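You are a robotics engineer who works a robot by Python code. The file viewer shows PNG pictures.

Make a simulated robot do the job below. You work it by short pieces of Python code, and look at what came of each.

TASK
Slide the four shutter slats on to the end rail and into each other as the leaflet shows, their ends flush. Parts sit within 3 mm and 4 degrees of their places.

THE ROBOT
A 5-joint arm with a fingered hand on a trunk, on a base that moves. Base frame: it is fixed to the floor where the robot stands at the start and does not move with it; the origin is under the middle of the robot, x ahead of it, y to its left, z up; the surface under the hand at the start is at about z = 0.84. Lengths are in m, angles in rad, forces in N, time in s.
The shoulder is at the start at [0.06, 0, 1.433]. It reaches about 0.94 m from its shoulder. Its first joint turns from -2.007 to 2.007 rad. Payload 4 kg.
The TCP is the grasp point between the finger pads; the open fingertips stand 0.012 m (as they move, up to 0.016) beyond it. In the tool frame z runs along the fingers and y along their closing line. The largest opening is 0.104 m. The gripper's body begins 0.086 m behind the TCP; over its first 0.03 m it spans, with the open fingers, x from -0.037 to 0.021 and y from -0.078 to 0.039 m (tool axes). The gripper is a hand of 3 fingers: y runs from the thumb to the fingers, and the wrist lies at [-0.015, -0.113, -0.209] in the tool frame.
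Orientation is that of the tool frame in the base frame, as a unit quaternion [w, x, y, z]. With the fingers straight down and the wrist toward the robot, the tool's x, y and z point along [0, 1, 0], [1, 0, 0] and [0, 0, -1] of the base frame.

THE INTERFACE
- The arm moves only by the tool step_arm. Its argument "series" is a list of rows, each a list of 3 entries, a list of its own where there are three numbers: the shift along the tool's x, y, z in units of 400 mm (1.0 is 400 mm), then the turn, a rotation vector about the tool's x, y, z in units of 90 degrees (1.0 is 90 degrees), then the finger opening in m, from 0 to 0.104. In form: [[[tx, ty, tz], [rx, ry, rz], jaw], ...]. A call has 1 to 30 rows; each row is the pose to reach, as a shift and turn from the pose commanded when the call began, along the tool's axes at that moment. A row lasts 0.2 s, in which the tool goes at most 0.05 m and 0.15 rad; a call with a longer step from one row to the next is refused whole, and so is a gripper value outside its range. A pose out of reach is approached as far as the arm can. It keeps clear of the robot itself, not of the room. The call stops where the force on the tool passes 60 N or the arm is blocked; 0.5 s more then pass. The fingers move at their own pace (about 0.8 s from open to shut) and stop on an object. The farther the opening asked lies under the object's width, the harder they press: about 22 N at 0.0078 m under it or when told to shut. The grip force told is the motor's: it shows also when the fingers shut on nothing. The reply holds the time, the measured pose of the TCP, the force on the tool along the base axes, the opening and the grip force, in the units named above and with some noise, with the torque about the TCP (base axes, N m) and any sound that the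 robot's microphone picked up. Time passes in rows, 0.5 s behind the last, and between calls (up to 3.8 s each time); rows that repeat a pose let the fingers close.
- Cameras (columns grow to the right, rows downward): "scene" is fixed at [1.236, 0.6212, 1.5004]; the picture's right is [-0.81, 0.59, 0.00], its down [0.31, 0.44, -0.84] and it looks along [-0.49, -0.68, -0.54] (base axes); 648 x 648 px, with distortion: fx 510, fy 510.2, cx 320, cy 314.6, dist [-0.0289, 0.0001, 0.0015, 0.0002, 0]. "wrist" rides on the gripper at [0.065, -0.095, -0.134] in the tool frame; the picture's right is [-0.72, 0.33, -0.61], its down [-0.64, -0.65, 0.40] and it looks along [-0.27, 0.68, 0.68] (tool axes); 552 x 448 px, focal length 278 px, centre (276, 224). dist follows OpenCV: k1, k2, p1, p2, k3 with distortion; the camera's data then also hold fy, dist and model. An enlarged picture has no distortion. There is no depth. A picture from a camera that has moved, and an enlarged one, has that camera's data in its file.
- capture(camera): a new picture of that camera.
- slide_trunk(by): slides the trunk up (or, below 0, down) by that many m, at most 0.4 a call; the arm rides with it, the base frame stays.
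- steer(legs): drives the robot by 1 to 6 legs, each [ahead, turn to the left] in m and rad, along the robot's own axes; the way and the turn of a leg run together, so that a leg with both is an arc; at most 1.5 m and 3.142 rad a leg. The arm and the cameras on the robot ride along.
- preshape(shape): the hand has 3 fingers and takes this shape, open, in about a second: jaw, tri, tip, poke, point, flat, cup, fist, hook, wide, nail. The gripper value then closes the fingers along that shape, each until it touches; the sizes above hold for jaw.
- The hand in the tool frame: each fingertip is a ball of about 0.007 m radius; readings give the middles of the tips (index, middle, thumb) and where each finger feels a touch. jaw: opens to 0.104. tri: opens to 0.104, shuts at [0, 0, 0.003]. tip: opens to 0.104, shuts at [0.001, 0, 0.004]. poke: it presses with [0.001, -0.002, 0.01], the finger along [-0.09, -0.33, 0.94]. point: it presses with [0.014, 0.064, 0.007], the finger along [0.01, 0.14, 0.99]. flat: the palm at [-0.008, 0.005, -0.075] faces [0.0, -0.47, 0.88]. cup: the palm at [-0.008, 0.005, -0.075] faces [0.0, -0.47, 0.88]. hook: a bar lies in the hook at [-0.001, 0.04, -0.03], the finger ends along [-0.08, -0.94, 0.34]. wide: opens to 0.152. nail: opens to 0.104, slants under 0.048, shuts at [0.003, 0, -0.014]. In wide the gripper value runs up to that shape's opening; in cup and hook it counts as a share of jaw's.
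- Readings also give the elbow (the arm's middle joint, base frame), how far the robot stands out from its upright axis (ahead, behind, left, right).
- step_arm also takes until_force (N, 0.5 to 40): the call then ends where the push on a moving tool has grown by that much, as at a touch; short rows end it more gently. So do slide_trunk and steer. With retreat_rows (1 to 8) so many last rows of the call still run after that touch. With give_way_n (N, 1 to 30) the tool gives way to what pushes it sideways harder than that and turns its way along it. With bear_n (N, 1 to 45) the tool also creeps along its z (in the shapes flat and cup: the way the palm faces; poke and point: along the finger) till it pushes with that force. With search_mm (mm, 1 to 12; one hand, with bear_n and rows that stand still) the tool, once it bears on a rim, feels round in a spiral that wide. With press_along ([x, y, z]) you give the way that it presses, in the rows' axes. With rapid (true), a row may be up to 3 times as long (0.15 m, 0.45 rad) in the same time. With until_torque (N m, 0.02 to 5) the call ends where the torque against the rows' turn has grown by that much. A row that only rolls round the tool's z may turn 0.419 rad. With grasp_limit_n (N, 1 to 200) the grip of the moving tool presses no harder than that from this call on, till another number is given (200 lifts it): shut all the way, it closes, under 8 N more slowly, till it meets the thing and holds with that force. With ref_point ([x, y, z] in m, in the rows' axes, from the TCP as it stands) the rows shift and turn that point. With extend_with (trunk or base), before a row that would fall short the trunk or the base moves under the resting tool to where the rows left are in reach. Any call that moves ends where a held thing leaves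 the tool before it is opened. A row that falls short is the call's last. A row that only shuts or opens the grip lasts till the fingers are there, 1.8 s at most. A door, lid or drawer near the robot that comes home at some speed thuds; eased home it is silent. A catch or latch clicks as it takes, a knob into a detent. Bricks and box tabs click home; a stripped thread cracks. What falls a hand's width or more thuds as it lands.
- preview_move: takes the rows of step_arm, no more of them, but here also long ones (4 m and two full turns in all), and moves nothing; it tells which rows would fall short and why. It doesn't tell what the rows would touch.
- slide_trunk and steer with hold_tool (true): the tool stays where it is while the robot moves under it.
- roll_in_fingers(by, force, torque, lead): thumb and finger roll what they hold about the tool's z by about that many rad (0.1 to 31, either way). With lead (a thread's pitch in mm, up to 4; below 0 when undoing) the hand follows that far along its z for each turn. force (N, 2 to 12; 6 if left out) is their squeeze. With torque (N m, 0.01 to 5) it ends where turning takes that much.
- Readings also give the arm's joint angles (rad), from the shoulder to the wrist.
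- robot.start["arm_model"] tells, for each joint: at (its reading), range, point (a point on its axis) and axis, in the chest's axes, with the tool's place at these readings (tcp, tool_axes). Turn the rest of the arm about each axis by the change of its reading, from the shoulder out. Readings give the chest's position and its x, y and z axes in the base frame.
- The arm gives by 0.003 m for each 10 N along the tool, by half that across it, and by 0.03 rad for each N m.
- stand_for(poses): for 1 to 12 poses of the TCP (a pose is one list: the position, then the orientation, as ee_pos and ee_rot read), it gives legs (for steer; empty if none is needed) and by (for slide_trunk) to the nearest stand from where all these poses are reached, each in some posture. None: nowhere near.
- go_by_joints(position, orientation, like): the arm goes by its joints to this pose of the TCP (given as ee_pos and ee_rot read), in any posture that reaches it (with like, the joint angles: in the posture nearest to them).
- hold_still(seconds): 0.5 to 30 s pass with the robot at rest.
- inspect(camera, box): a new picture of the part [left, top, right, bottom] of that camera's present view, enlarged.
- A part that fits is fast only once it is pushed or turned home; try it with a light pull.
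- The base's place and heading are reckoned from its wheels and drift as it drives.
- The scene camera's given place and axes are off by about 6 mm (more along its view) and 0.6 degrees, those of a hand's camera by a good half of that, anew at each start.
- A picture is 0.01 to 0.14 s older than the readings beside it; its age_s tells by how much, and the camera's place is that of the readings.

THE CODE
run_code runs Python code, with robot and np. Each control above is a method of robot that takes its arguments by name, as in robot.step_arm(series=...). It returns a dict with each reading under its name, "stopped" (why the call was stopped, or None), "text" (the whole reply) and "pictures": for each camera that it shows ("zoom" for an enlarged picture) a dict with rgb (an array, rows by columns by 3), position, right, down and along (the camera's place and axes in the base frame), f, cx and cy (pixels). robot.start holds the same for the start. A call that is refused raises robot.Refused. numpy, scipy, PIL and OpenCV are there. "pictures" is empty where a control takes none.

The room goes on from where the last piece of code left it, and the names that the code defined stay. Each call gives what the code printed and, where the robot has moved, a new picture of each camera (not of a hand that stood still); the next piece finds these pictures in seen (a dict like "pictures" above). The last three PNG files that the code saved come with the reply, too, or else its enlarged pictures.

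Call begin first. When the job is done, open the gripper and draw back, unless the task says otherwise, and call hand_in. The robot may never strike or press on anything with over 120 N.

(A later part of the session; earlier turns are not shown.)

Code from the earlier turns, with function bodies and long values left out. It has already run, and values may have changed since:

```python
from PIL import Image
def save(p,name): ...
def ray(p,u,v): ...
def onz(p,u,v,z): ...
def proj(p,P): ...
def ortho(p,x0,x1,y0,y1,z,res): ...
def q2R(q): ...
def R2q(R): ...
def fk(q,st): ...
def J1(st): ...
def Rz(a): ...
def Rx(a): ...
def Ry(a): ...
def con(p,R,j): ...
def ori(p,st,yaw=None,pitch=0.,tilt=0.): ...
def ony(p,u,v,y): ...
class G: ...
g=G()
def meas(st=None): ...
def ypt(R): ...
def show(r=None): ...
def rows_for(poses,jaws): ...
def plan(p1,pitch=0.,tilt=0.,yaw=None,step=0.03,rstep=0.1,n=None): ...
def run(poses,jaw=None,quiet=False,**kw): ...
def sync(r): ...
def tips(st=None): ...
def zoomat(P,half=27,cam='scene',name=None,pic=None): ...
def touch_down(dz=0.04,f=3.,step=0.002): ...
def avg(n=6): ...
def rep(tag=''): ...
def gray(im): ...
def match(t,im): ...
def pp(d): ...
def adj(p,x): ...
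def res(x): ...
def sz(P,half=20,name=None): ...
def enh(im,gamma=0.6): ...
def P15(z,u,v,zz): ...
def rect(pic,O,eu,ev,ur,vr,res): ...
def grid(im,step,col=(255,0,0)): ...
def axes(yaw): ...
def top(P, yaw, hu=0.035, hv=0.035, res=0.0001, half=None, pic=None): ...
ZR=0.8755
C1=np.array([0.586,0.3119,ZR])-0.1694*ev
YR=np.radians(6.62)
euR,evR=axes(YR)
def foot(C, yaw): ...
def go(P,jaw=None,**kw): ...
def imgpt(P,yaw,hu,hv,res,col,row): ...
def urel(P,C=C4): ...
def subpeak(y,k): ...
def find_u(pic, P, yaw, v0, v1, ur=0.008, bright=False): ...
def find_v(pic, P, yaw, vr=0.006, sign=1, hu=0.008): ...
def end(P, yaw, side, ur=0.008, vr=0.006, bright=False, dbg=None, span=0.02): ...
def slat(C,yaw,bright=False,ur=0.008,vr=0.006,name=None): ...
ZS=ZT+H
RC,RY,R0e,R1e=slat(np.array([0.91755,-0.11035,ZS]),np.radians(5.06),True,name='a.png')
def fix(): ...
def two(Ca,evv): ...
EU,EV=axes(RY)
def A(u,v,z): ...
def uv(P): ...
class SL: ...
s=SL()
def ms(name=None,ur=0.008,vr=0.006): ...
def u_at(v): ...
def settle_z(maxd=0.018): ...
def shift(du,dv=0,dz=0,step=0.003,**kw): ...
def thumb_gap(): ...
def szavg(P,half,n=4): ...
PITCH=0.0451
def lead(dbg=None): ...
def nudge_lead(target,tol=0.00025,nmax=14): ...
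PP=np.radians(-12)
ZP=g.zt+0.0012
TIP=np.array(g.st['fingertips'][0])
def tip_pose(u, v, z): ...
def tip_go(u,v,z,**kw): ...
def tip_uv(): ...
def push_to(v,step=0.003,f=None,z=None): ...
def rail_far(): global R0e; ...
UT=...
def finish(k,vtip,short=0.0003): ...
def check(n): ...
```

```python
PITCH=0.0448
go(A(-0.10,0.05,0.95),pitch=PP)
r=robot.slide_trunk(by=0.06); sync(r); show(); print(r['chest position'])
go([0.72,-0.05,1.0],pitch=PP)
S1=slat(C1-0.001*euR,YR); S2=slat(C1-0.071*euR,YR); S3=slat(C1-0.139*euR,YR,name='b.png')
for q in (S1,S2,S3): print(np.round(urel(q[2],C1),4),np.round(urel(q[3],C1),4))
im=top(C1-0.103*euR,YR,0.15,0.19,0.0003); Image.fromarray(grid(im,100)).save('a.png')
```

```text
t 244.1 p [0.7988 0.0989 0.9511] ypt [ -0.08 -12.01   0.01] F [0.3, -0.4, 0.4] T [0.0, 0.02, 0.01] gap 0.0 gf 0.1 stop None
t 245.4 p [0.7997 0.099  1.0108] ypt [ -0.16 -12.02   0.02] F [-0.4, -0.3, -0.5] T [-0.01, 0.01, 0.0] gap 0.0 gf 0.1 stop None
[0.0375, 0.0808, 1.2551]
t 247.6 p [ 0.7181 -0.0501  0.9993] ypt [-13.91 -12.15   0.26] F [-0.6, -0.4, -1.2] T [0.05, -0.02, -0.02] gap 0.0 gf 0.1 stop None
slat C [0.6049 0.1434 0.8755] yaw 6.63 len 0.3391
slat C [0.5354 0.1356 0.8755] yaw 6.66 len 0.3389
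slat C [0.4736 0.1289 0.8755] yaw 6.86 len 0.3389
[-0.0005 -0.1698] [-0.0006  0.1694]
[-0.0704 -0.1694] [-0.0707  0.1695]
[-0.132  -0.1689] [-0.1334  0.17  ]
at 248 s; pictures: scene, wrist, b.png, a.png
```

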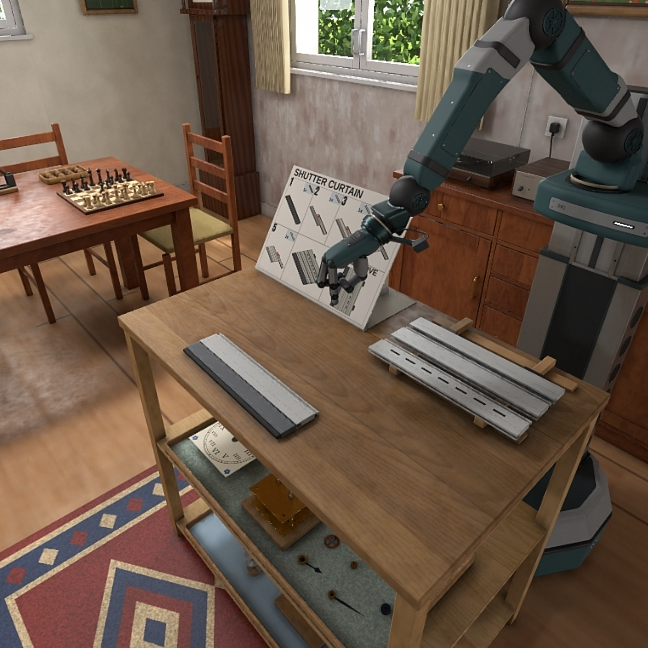

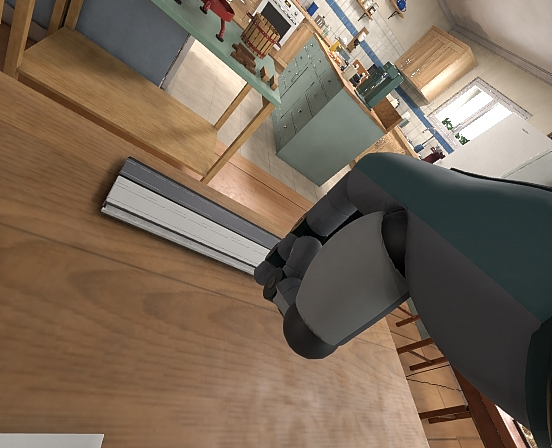

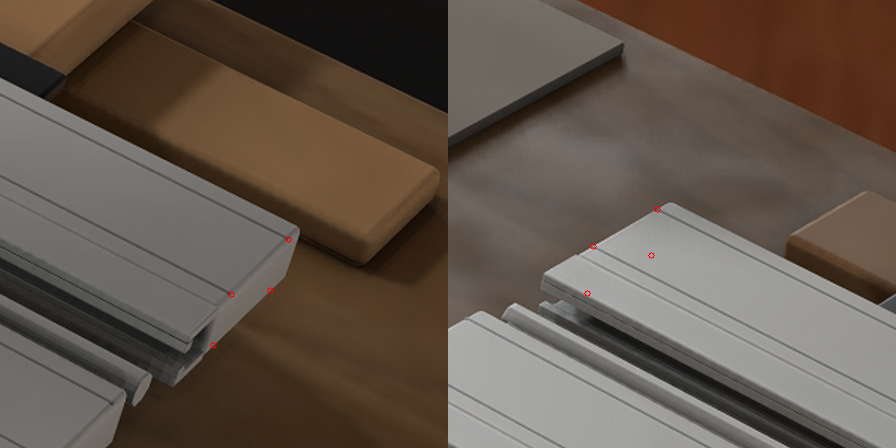

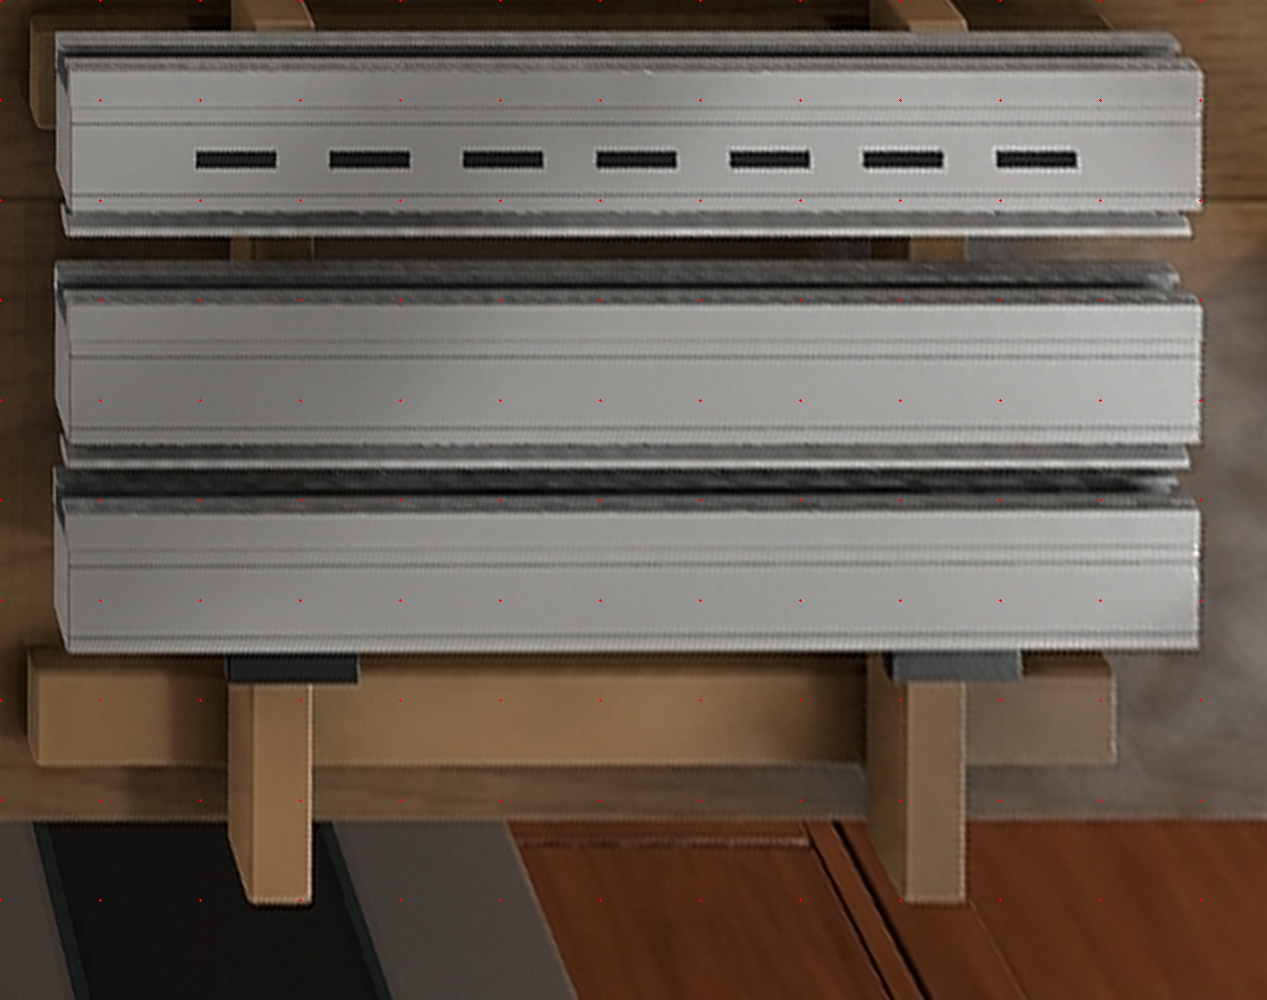

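```python
def B(u,v,z):
    P=C1+u*euR+v*evR; P[2]=z; return P
def tipw(P,**kw):
    P=np.array(P); Q=P.copy()
    for i in range(2):
        Q=P-ori(Q,g.st,None,PP)[0]@TIP
    return go(Q,pitch=PP,**kw)
def tipB(): T=tips()[0]; return np.round([*urel(T,C1),T[2]],4)
PP=np.radians(-16)
go([0.70,0.12,0.98],pitch=PP)
tipw(B(-0.1005,0,0.90)); print(tipB()); e=tips()[0]-B(-0.1005,0,0.90); g.p=g.p+e; print(e)
r=tipw(B(-0.1005,0,0.881),step=0.002,until_force=3); print(tipB(),r.get('touch'))
z=sz(B(-0.1,0,0.876),22,'a.png')
```

```text
t 249.9 p [0.7004 0.1205 0.9808] ypt [  1.61 -16.18   0.18] F [-0.1, -0.9, -1.1] T [-0.02, 0.01, 0.02] gap 0.0 gf 0.1 stop None
t 251.7 p [0.5055 0.1309 0.9028] ypt [  3.71 -16.19   0.37] F [-0.4, -0.5, -0.1] T [0.05, -0.01, 0.0] gap 0.0 gf 0.2 stop None
[-0.1005  0.0015  0.8999]
[-0.0002  0.0015 -0.0001]
t 254.8 p [0.5061 0.13   0.8841] ypt [  3.57 -16.03   0.23] F [-0.5, -0.8, -0.1] T [0.04, 0.0, 0.0] gap 0.0 gf 0.1 stop None
[-0.1     0.0005  0.8812] None
at 255 s; pictures: scene, wrist, a.png
```

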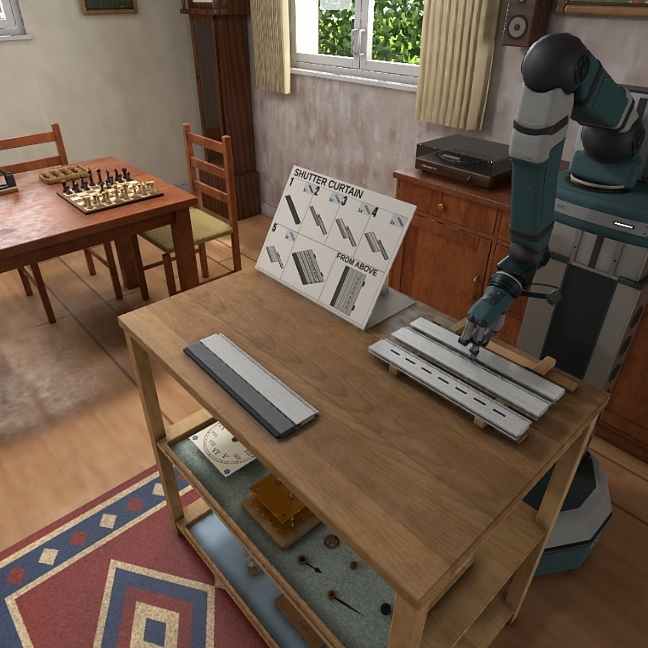

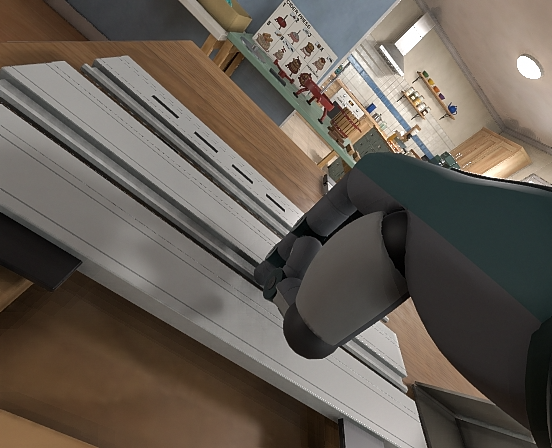

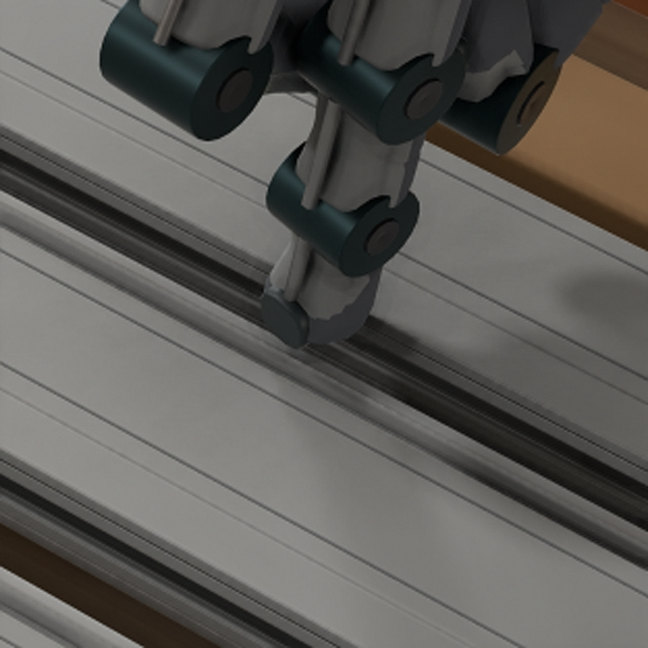

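```python
for u,zz in [(-0.1035,0.8795),(-0.108,0.876),(-0.114,0.873)]:
    r=tipw(B(u,0,zz),step=0.0015,until_force=3.5,quiet=True); print(tipB(),r.get('touch'),r['force'])
    if r['stopped']: break
z=sz(B(-0.11,0,0.876),22,'a.png')
im=top(C1-0.103*euR,YR,0.15,0.19,0.0005); Image.fromarray(grid(im,100)).save('b.png')
```

```text
[-0.1023 -0.001   0.8794] [[0.0015, -0.0047, 0.0062], None, None] [-0.5, 1.3, 0.2]
[-0.109   0.0008  0.8763] None [-0.1, 0.8, 0.3]
[-0.1145  0.0004  0.8735] None [0.2, -0.6, -0.2]
at 258 s; pictures: scene, wrist, a.png, b.png
```

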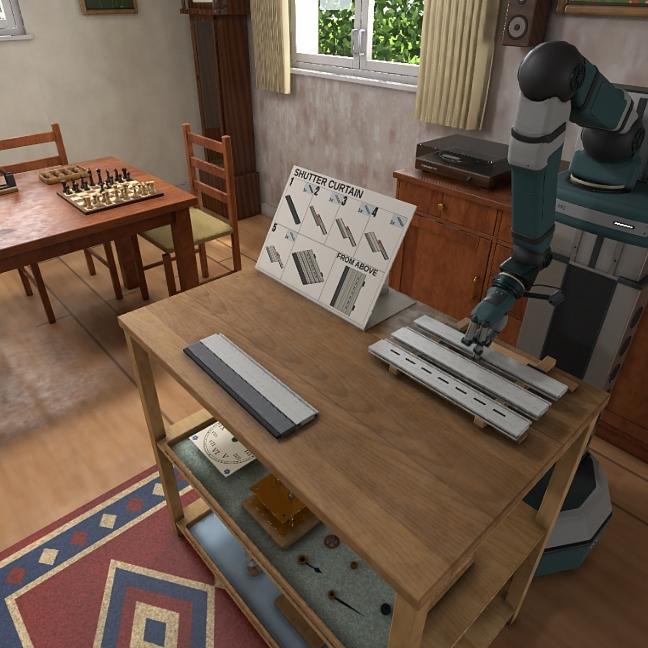

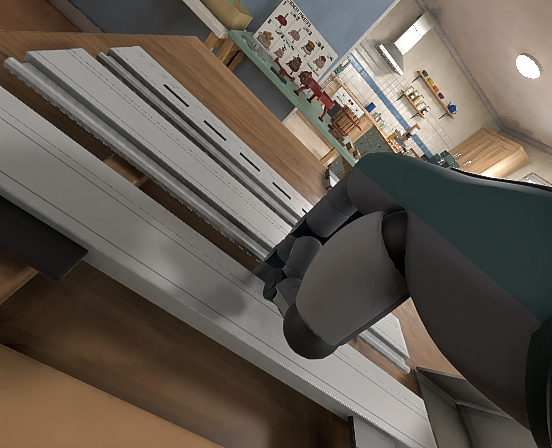

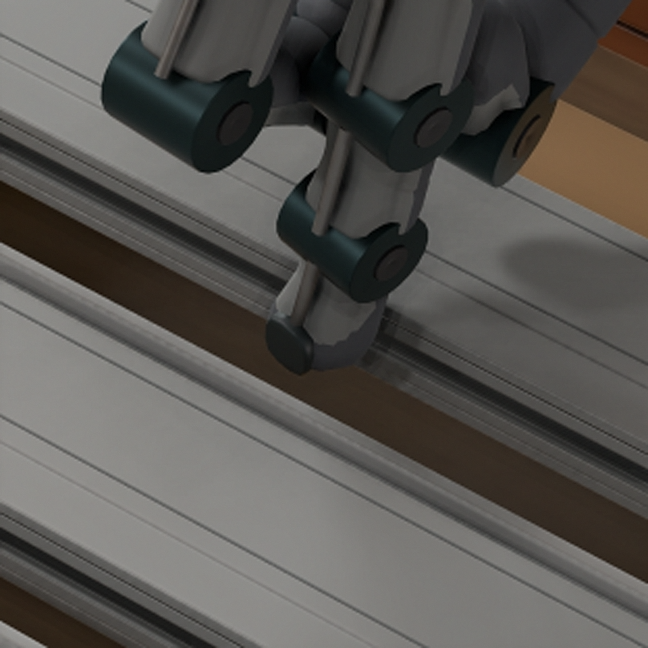

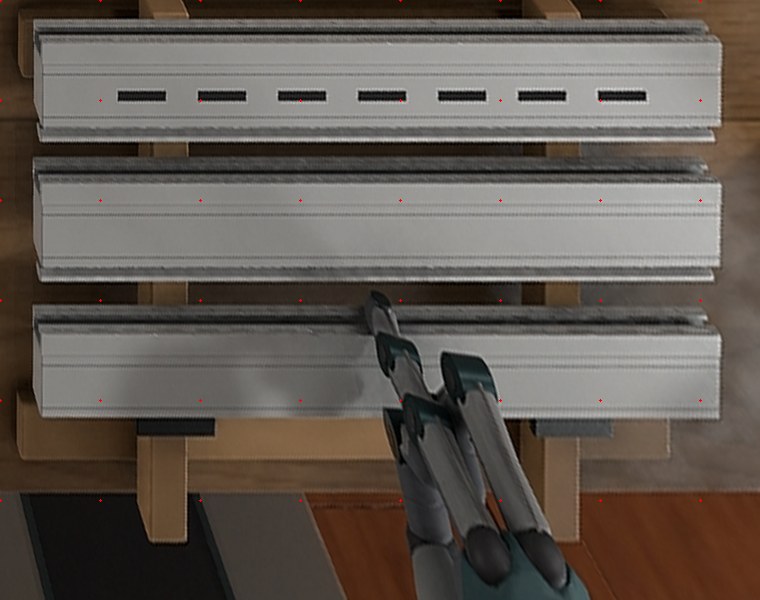

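```python
r=tipw(B(-0.148,0,0.872),step=0.004,quiet=True); print(tipB())
tipw(B(-0.143,0,0.872),quiet=True); tipw(B(-0.143,0,0.895),step=0.01,quiet=True)
tipw(B(-0.0365,0,0.895),quiet=True); print(tipB()); g.p=g.p+tips()[0]-B(-0.0365,0,0.895)
for u,zz in [(-0.0365,0.880),(-0.040,0.876),(-0.045,0.873),(-0.056,0.872)]:
    r=tipw(B(u,0,zz),step=0.002,until_force=3.5,quiet=True); print(tipB(),r.get('touch'),r['force'])
    if r['stopped']: break
tipw(B(-0.052,0,0.873),quiet=True); tipw(B(-0.052,0,0.93),step=0.015,quiet=True)
r=robot.preshape(shape='jaw'); g.st=r; g.jaw=0.104
go(B(-0.089,0,0.93),jaw=0.062)
S2=slat(C1-0.089*euR,YR,name='a.png'); print(np.round(urel(S2[2],C1),4),np.round(urel(S2[3],C1),4))
im=top(C1-0.103*euR,YR,0.15,0.19,0.0005); Image.fromarray(grid(im,100)).save('b.png')
```

```text
[-0.1488 -0.0005  0.8727]
time_s: 261.8
ee_pos: [0.4637, 0.1259, 0.89]
ee_rot: [0.094, 0.678, 0.722, 0.102]
force: [0.2, 0.9, -0.1]
wrist_torque: [0.02, -0.01, -0.03]
finger_gap: 0.0
grasp_force: 0.2
shape: poke
fingertips: [[0.0022, -0.0014, 0.0032], [-0.0088, -0.0038, -0.0473], [0.006, -0.0037, -0.0404]]
joint angles: [0.033, 1.035, 0.0, 2.529, 0.0, -1.335, 0.002]
elbow: [0.425, 0.1091, 1.3921]
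out of reach, approached as far as the arm can: row 3 (row 3: joint 3 at its end (1 is at the shoulder); short by 0.008 m and 0.0 rad)
joints allow a turn about the tool's z of: [0.0, 0.0]
trunk travel left (down, up): [-0.767, 0.223]
robot x, y, heading: [0.0528, 0.0794, 0.1]
stands out: [0.447, 0.289, 0.326, 0.326]
chest position: [0.0373, 0.0808, 1.2551]
chest axes: [[0.9953, 0.0959, 0.0129], [-0.0959, 0.9954, -0.0005], [-0.0129, -0.0007, 0.9999]]
[-0.0364 -0.0021  0.8944]
[-0.0373  0.0002  0.8814] None [-0.3, 0.3, 0.5]
[-0.0397 -0.0009  0.8768] None [0.4, 0.1, -0.2]
[-0.044   0.0007  0.8752] None [0.4, -0.1, 0.2]
[-0.0563  0.0008  0.8735] None [0.7, -0.1, -0.4]
t 272.5 p [0.5175 0.1348 0.9312] ypt [ 4.3  -0.08 -0.08] F [-0.2, -0.5, -0.1] T [0.02, 0.03, 0.02] gap 0.0568 gf 0.1 stop None
slat C [0.5176 0.1338 0.8755] yaw 6.21 len 0.339
[-0.0896 -0.1691] [-0.0872  0.1699]
at 272 s; pictures: scene, wrist, a.png, b.png
```

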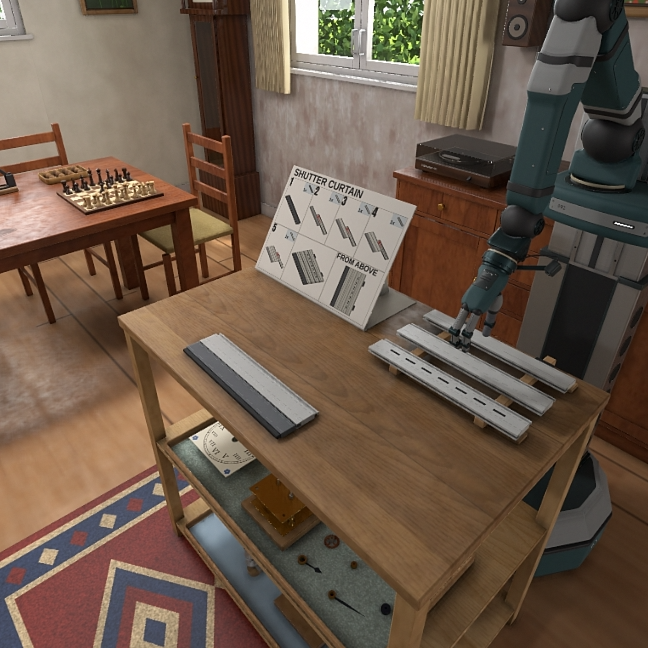

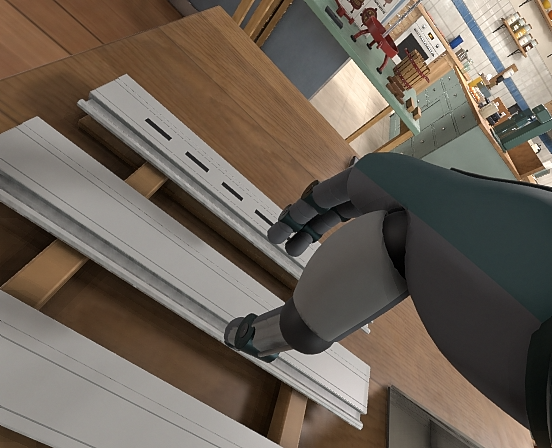

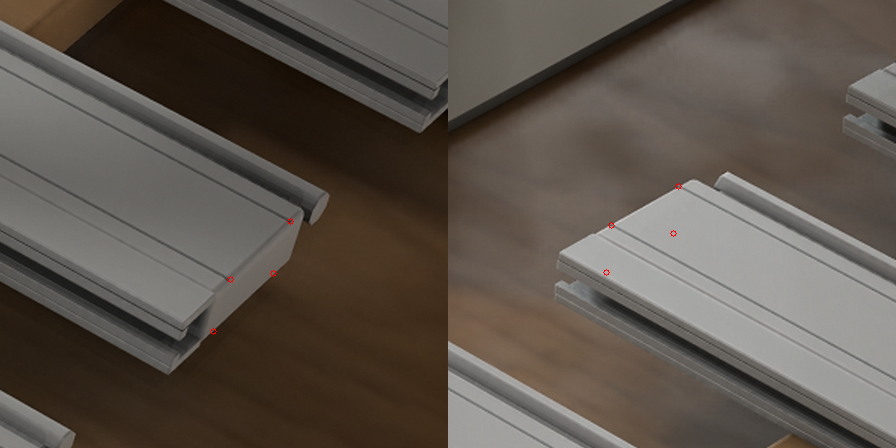

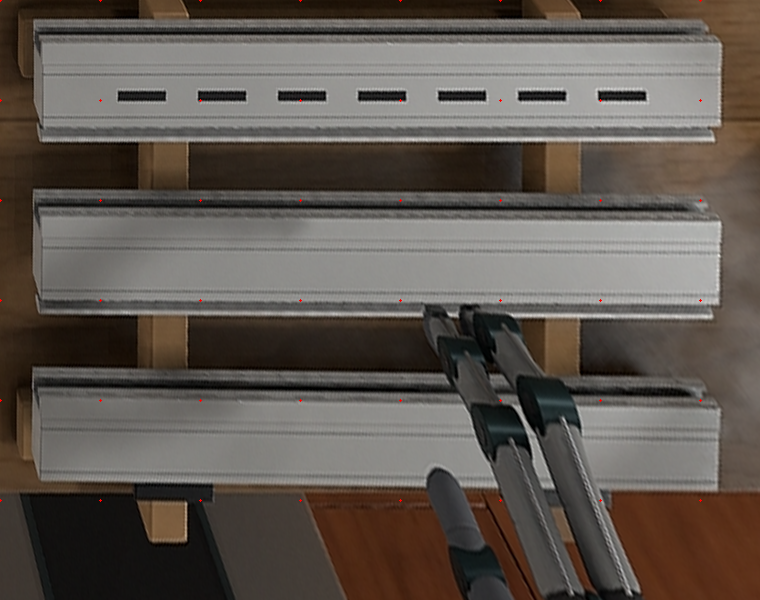

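```python
def cradle(Sx,jaws=(0.056,0.0515,0.047),zg=0.8685,du=-0.001,open_=0.064):
    C,y=Sx[0],Sx[1]; eu,ev=axes(y); Pg=C+du*eu+0.001*ev
    go([Pg[0],Pg[1],0.895],jaw=open_,yaw=y,n=4,quiet=True); run([(g.p,g.R)]*2,quiet=True); fix()
    r=go([Pg[0],Pg[1],0.882],yaw=y,step=0.004,until_force=3,quiet=True); e=meas()[0]-g.p; g.p=g.p+0.5*e
    r=go([Pg[0],Pg[1],zg],yaw=y,step=0.003,until_force=3); rep(); print(r.get('touch'))
    if r['stopped']: return False
    for j in jaws:
        r=run([(g.p,g.R)]*2,jaw=j,quiet=True); print(j,r['finger_gap'],r['grasp_force'],r.get('touch'))
    return r['finger_gap']>jaws[-1]-0.002
ok=cradle(S2)
tl=[two(S2[0],evR)]
if ok:
    TL=ypt(g.R)[2]
    r=go(g.p+[0,0,0.006],tilt=TL,n=3); print(r['fingertips'],r.get('touch')); tl.append(two(S2[0],evR))
    r=robot.hold_still(seconds=1); g.st=r; show(); print(r['mean force'],r.get('touch')); tl.append(two(S2[0],evR))
Image.fromarray(np.hstack(tl)).save('a.png')
```

```text
t 276.8 p [0.5155 0.134  0.8654] ypt [ 6.    0.06 -1.13] F [0.1, -1.0, -0.2] T [0.01, 0.02, -0.01] gap 0.0628 gf 0.1 stop None
 cmd [0.5165 0.1347 0.8685] err(mm) [-1.  -0.7 -3.1] dypt [-0.21  0.06  0.02] q [0.016, 0.927, 0.0, 2.285, 0.0, -0.702, -0.031]
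None
0.056 0.056 0.1 None
0.0515 0.0524 0.1 None
0.047 0.0346 2.0 [[0.0062, 0.0299, -0.0322], None, [0.0001, -0.0177, -0.0063]]
at 280 s; pictures: scene, wrist, a.png
```

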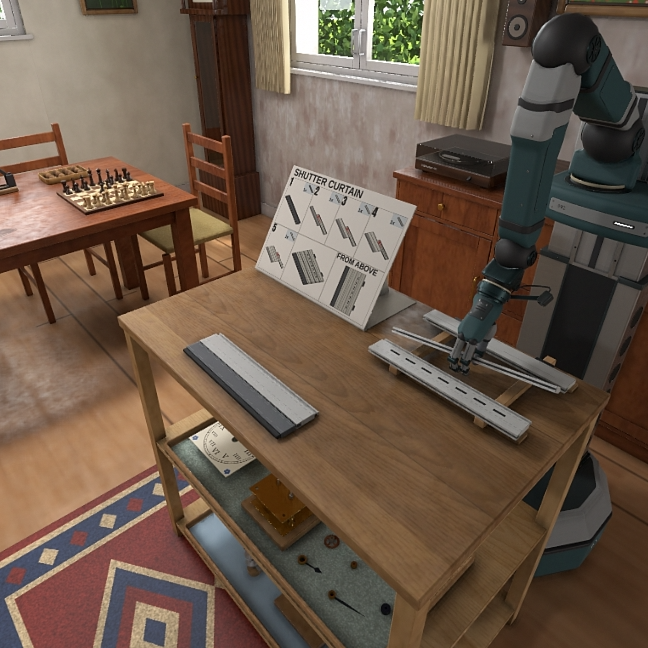

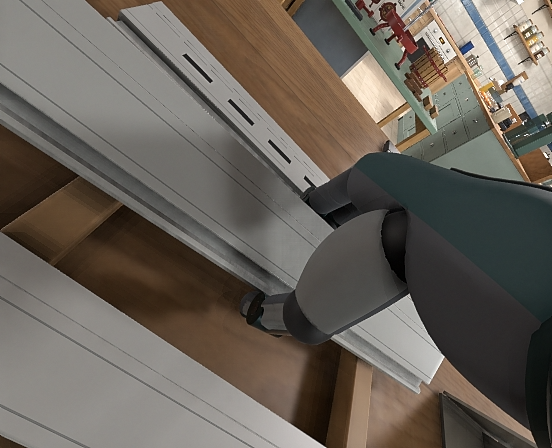

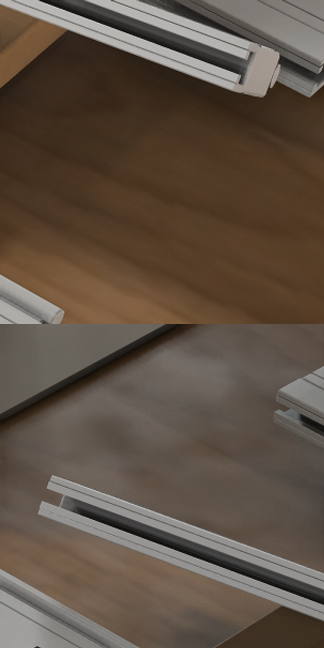

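```python
print(g.st['text'])
z=sz(S2[0]+[0,0,0.02],110,'a.png'); z=sz(S2[0]+[0,0,0.02],35,'b.png')
wz=robot.inspect(camera='wrist',box=[180,150,450,400])['pictures']['zoom']; Image.fromarray(enh(wz['rgb'])).save('c.png')
```

```text
time_s: 280.1
ee_pos: [0.5154, 0.134, 0.8653]
ee_rot: [0.007, 0.669, 0.743, -0.007]
force: [-0.6, 0.7, 1.3]
mean force: [-0.3, -0.1, 0.2]
wrist_torque: [-0.01, 0.0, -0.01]
finger_gap: 0.0346
grasp_force: 2.0
shape: jaw
fingertips: [[0.0056, 0.0207, 0.0034], [-0.0106, 0.0238, 0.0028], [0.0007, -0.0226, 0.0017]]
touch: [[0.0062, 0.0299, -0.0322], -, [0.0001, -0.0177, -0.0063]]
joint angles: [0.016, 0.929, 0.0, 2.285, 0.0, -0.702, -0.031]
elbow: [0.405, 0.1134, 1.4229]
joints allow a turn about the tool's z of: [0.0, 0.0]
trunk travel left (down, up): [-0.767, 0.223]
robot x, y, heading: [0.0528, 0.0794, 0.1]
stands out: [0.527, 0.289, 0.326, 0.326]
chest position: [0.0375, 0.0808, 1.2551]
chest axes: [[0.9953, 0.0959, 0.0127], [-0.0959, 0.9954, -0.0005], [-0.0127, -0.0007, 0.9999]]
at 280 s; pictures: a.png, b.png, c.png
```

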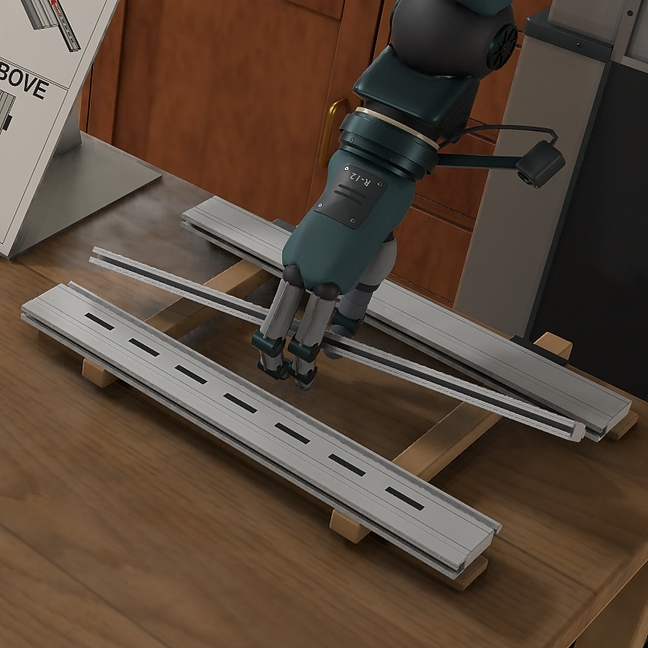

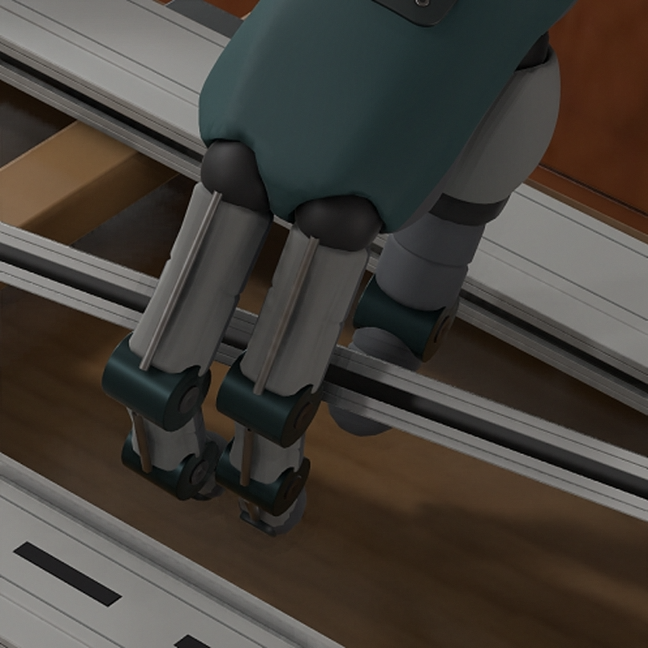

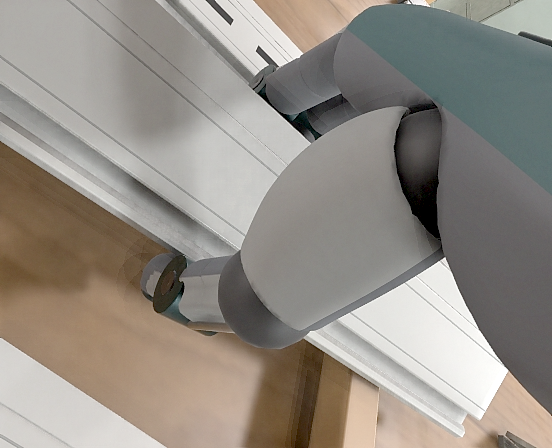

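```python
for j in [0.051,0.055,0.059,0.064]:
    r=run([(g.p,g.R)]*3,jaw=j,quiet=True); print(j,r['finger_gap'],r['grasp_force'],r.get('touch'))
im=top(C1-0.103*euR,YR,0.15,0.19,0.0005); Image.fromarray(grid(im,100)).save('b.png')
```

```text
0.051 0.0498 0.1 None
0.055 0.0539 0.1 None
0.059 0.058 0.0 None
0.064 0.0638 0.1 None
at 285 s; pictures: scene, wrist, b.png
```

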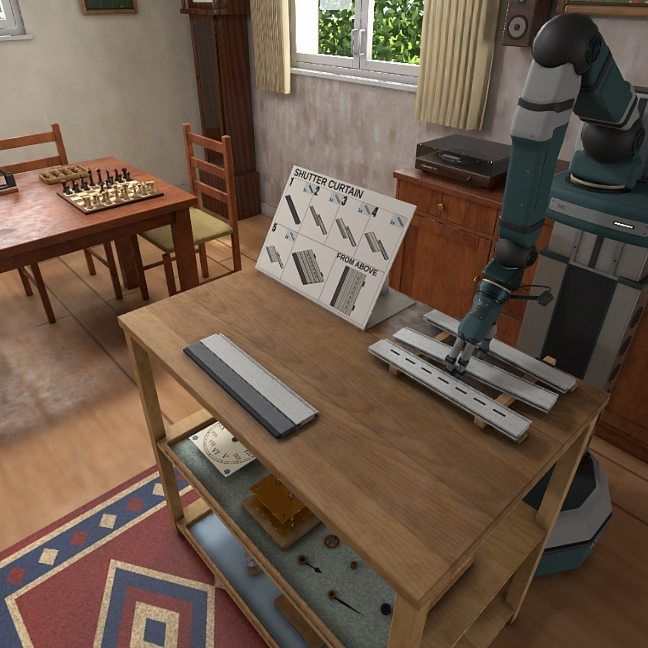

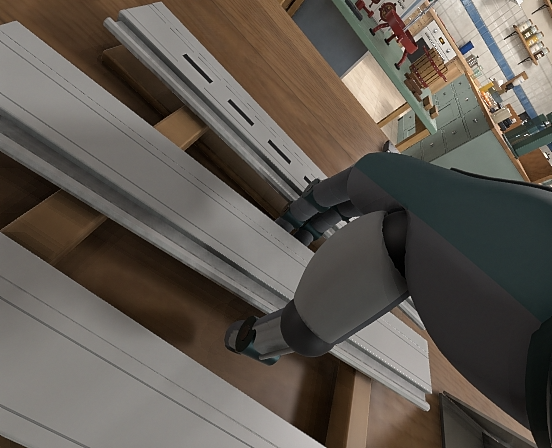

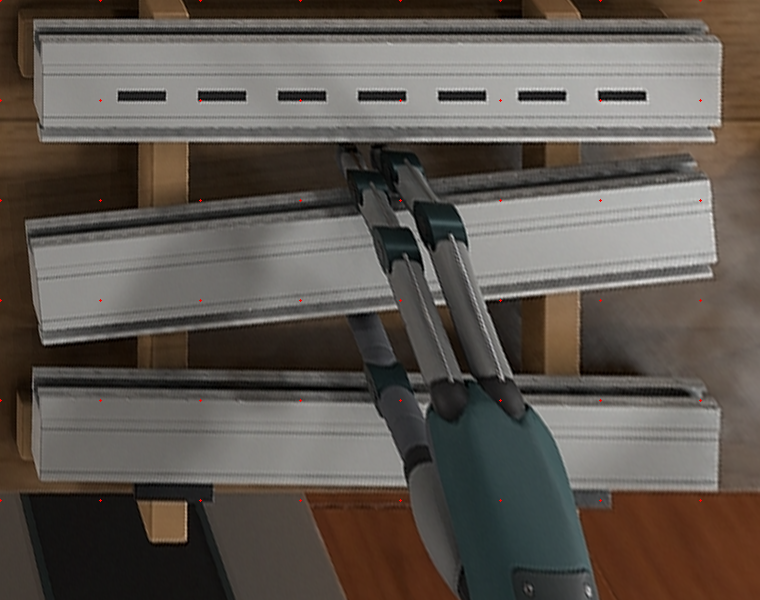

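```python
S2=slat(B(-0.0865,0.002,ZR),YR+np.radians(5.4)); 
def lineB(Sx,v):
    a,b=urel(Sx[2],C1),urel(Sx[3],C1); return a[0]+(b[0]-a[0])*(v-a[1])/(b[1]-a[1])
def toB(u,v,z,**kw):
    r=go(B(u,v,z),quiet=True,**kw); return r
def hereB(): return np.round([*urel(meas()[0],C1),meas()[0][2]],4)
fix()
toB(-0.0865,0,0.90,jaw=0.062,step=0.01)
# thumb push on the +y part
v=0.06; u=lineB(S2,v)
toB(u-0.001,v,0.90); toB(u-0.001,v,0.873,step=0.005,until_force=3); print(hereB(),g.st['fingertips'])
T=tips()[2]; gp=lineB(S2,urel(T,C1)[1])-0.0281-0.0068-urel(T,C1)[0]; print(gp)
go(g.p+(gp+0.009)*euR,step=0.002,quiet=True); go(g.p-0.003*euR,quiet=True); go(g.p+[0,0,0.025],step=0.01,quiet=True)
S2=slat(S2[0]+0.005*euR,S2[1]-np.radians(3.2),ur=0.012); print(np.round(urel(S2[2],C1),4),np.round(urel(S2[3],C1),4))
v=-0.055; u=lineB(S2,v)
toB(u-0.001,v,0.90); toB(u-0.001,v,0.874,step=0.005,until_force=3); print(hereB())
T=tips()[:2]; gp=min(urel(t,C1)[0]-0.007-(lineB(S2,urel(t,C1)[1])+0.026) for t in T); print(gp)
go(g.p-(gp+0.010)*euR,step=0.002,quiet=True); go(g.p+0.003*euR,quiet=True); go(g.p+[0,0,0.03],step=0.01,quiet=True)
toB(-0.088,0,0.91)
S2=slat(S2[0]-0.006*euR,S2[1]-np.radians(3.6),ur=0.012); print(np.round(urel(S2[2],C1),4),np.round(urel(S2[3],C1),4))
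im=top(C1-0.103*euR,YR,0.15,0.19,0.0005); Image.fromarray(grid(im,100)).save('b.png')
```

```text
slat C [0.52   0.1362 0.8755] yaw 12.39 len 0.3394
[-0.0911  0.0609  0.8754] [[0.0056, 0.0379, 0.0041], [-0.011, 0.0377, 0.0043], [0.0001, -0.0387, 0.0026]]
0.003419276610057559
slat C [0.5269 0.1366 0.8755] yaw 9.69 len 0.3392
[-0.0698 -0.1673] [-0.0879  0.1714]
[-0.0747 -0.0576  0.8757]
0.002326073352624053
slat C [0.521  0.136  0.8755] yaw 6.63 len 0.3389
[-0.0847 -0.1673] [-0.0848  0.1716]
at 300 s; pictures: scene, wrist, b.png
```

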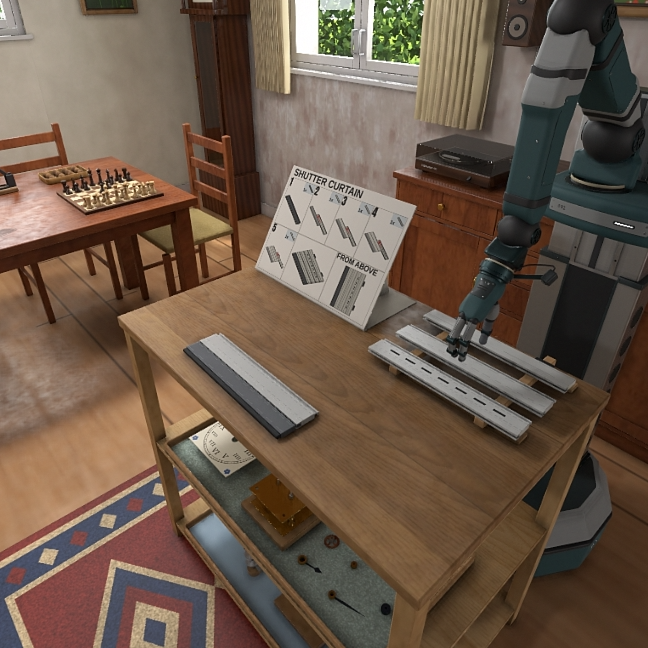

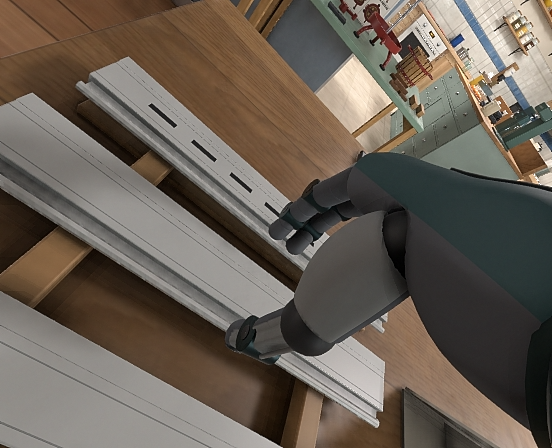

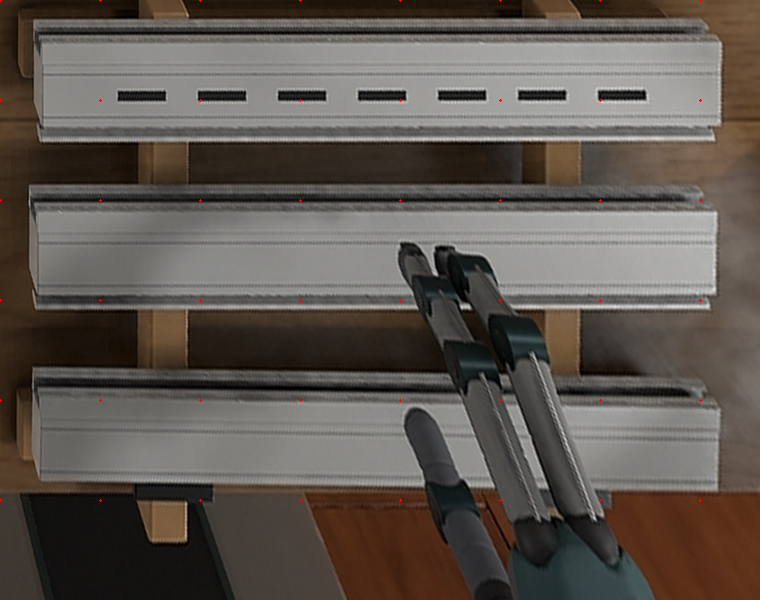

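```python
def cradle(Sx,jaws=(0.056,0.0515,0.046),zg=0.871,du=-0.001,open_=0.061,pitch=np.radians(-4),lim=4,dv=0.001):
    C,y=Sx[0],Sx[1]; eu,ev=axes(y); Pg=C+du*eu+dv*ev
    kw=dict(yaw=y,pitch=pitch,quiet=True)
    go([Pg[0],Pg[1],0.897],jaw=open_,n=4,**kw); run([(g.p,g.R)]*2,quiet=True); errs=[meas()[0]-g.p]
    for zz in [0.889,0.882,0.876]:
        g.p=g.p+np.mean(errs,0); errs=[e-np.mean(errs,0) for e in errs]
        r=go([Pg[0],Pg[1],zz],step=0.004,until_force=3,**kw); errs.append(meas()[0]-g.p)
        if r['stopped']: return False
    g.p=g.p+np.mean(errs[-3:],0)
    r=go([Pg[0],Pg[1],zg],step=0.003,**kw); rep(); print(r.get('touch'))
    e=meas()[0][2]-zg
    if abs(e)>0.0009:
        g.p[2]+=0.7*e; r=go([Pg[0],Pg[1],zg],n=2,**kw); rep()
    for j in jaws:
        r=run([(g.p,g.R)]*2,jaw=j,quiet=True,grasp_limit_n=lim); print(j,r['finger_gap'],r['grasp_force'],r.get('touch'))
    print(tips()[:,2])
    return r['finger_gap']>jaws[-1]-0.002
def hold_go(P,**kw):
    a=ypt(g.R); kw.setdefault('pitch',a[1]); kw.setdefault('tilt',a[2]); r=go(P,quiet=True,**kw)
    print(meas()[0],'gap',r['finger_gap'],'gf',r['grasp_force'],r.get('touch'),r['stopped']); return r
ok=cradle(S2)
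tl=[two(S2[0],evR)]
if ok:
    r=hold_go(g.p+[0,0,0.006],n=3); tl.append(two(S2[0],evR))
    r=robot.hold_still(seconds=1); g.st=r; show(); print(r['mean force'],r.get('touch')); tl.append(two(S2[0],evR))
Image.fromarray(np.hstack(tl)).save('a.png')
```

```text
cmd [0.5199 0.1369 0.871 ] err(mm) [-0.9  0.7 -0.2] dypt [-0.01 -0.06 -0.07] q [0.009, 0.941, 0.0, 2.309, 0.0, -0.815, -0.037]
None
0.056 0.056 0.1 None
0.0515 0.0519 0.0 [[0.0063, 0.0265, 0.0048], [-0.0112, 0.0263, 0.0038], [-0.0007, -0.0274, 0.0006]]
0.046 0.0502 4.0 [[0.0059, 0.0276, 0.0039], [-0.0106, 0.0277, 0.004], [0.0004, -0.0263, 0.0004]]
[0.869  0.8696 0.8648]
[0.5191 0.1364 0.879 ] gap 0.0498 gf 4.2 [[0.0058, 0.0273, 0.0042], [-0.0112, 0.0277, 0.0029], [0.0004, -0.0272, -0.0003]] None
t 310.1 p [0.5192 0.1363 0.8788] ypt [ 6.62 -4.06 -1.45] F [0.0, -0.7, -1.6] T [0.0, 0.02, 0.0] gap 0.0498 gf 3.6 stop None
[0.14, -0.22, -0.75] [[0.0061, 0.0265, 0.0043], [-0.0116, 0.0266, 0.0028], [-0.0003, -0.0268, 0.0007]]
at 310 s; pictures: scene, wrist, a.png
```

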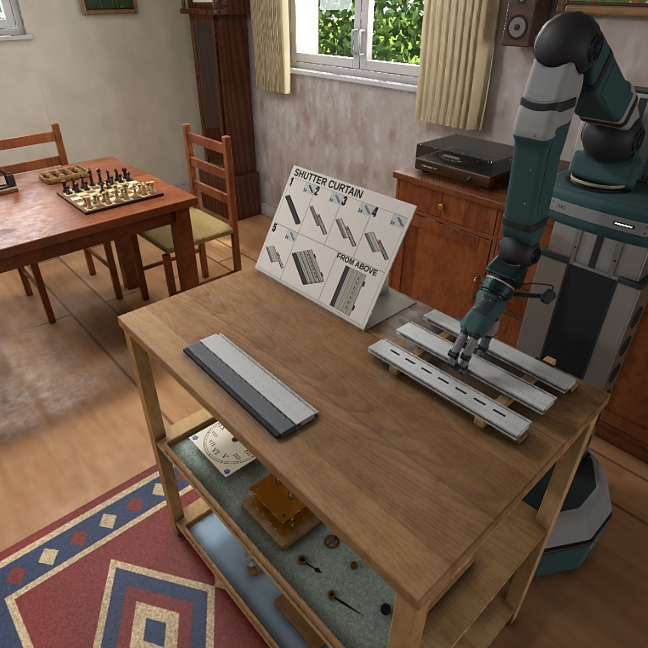

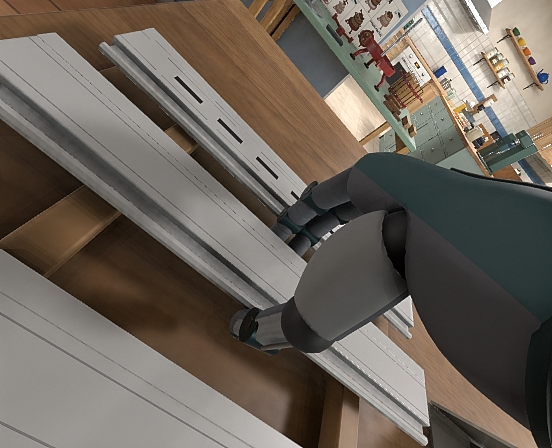

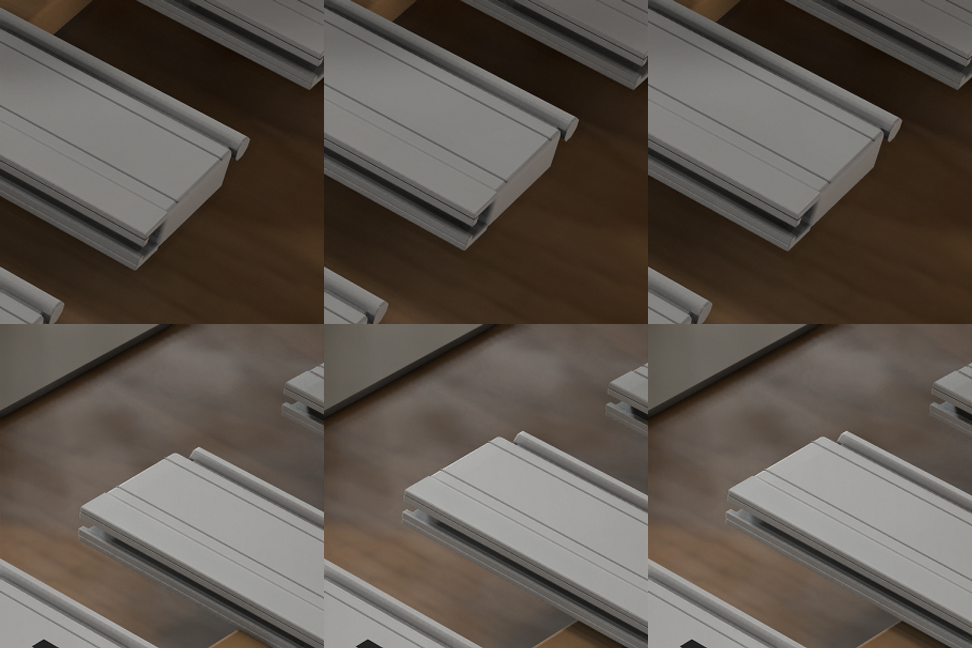

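```python
def held(r): return (not r['stopped']) and r.get('touch') and r['finger_gap']>0.044
def carry(Pset):
    r=hold_go([g.p[0],g.p[1],0.905],step=0.008)
    if not held(r): return False
    r=hold_go([Pset[0],Pset[1],0.903],step=0.02)
    if not held(r): return False
    g.p[2]=meas()[0][2]
    r=hold_go([Pset[0],Pset[1],0.858],step=0.009,pitch=np.radians(-1))
    if not held(r): return False
    g.p[2]=meas()[0][2]
    r=hold_go([Pset[0],Pset[1],0.853],step=0.002,pitch=np.radians(-1))
    return True
ok=carry(A(-0.121,0.192,0))
z=sz(A(-0.11,0.17,0.86),125,'a.png')
if ok:
    for j in [0.052,0.056,0.062,0.078]:
        r=run([(g.p,g.R)]*2,jaw=j,quiet=True); print(j,r['finger_gap'],r['grasp_force'],r.get('touch'))
im=top(A(-0.10,0.17,ZS),RY,0.10,0.22,0.0004); Image.fromarray(grid(im,100)).save('b.png')
```

```text
[0.5185 0.1369 0.9053] gap 0.0499 gf 3.8 [[0.0059, 0.0269, 0.0043], [-0.0107, 0.0269, 0.003], [-0.0005, -0.0265, 0.0002]] None
[0.7645 0.2407 0.9031] gap 0.0498 gf 4.2 [[0.0063, 0.0266, 0.0041], [-0.0111, 0.0269, 0.0027], [0.0002, -0.0272, 0.0002]] None
[0.7643 0.2398 0.8585] gap 0.0498 gf 4.2 [[0.006, 0.027, 0.0037], [-0.0109, 0.0268, 0.0028], [0.0002, -0.0268, -0.0001]] None
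[0.7654 0.2382 0.8528] gap 0.0498 gf 3.5 [[0.0067, 0.0269, 0.0041], [-0.0112, 0.027, 0.0031], [0.0011, -0.0303, 0.0032]] None
0.052 0.0516 0.1 [[0.0056, 0.0266, 0.003], None, [0.0019, -0.0327, 0.0065]]
0.056 0.0562 0.1 None
0.062 0.062 0.0 None
0.078 0.0787 0.1 None
at 321 s; pictures: scene, wrist, a.png, b.png
```

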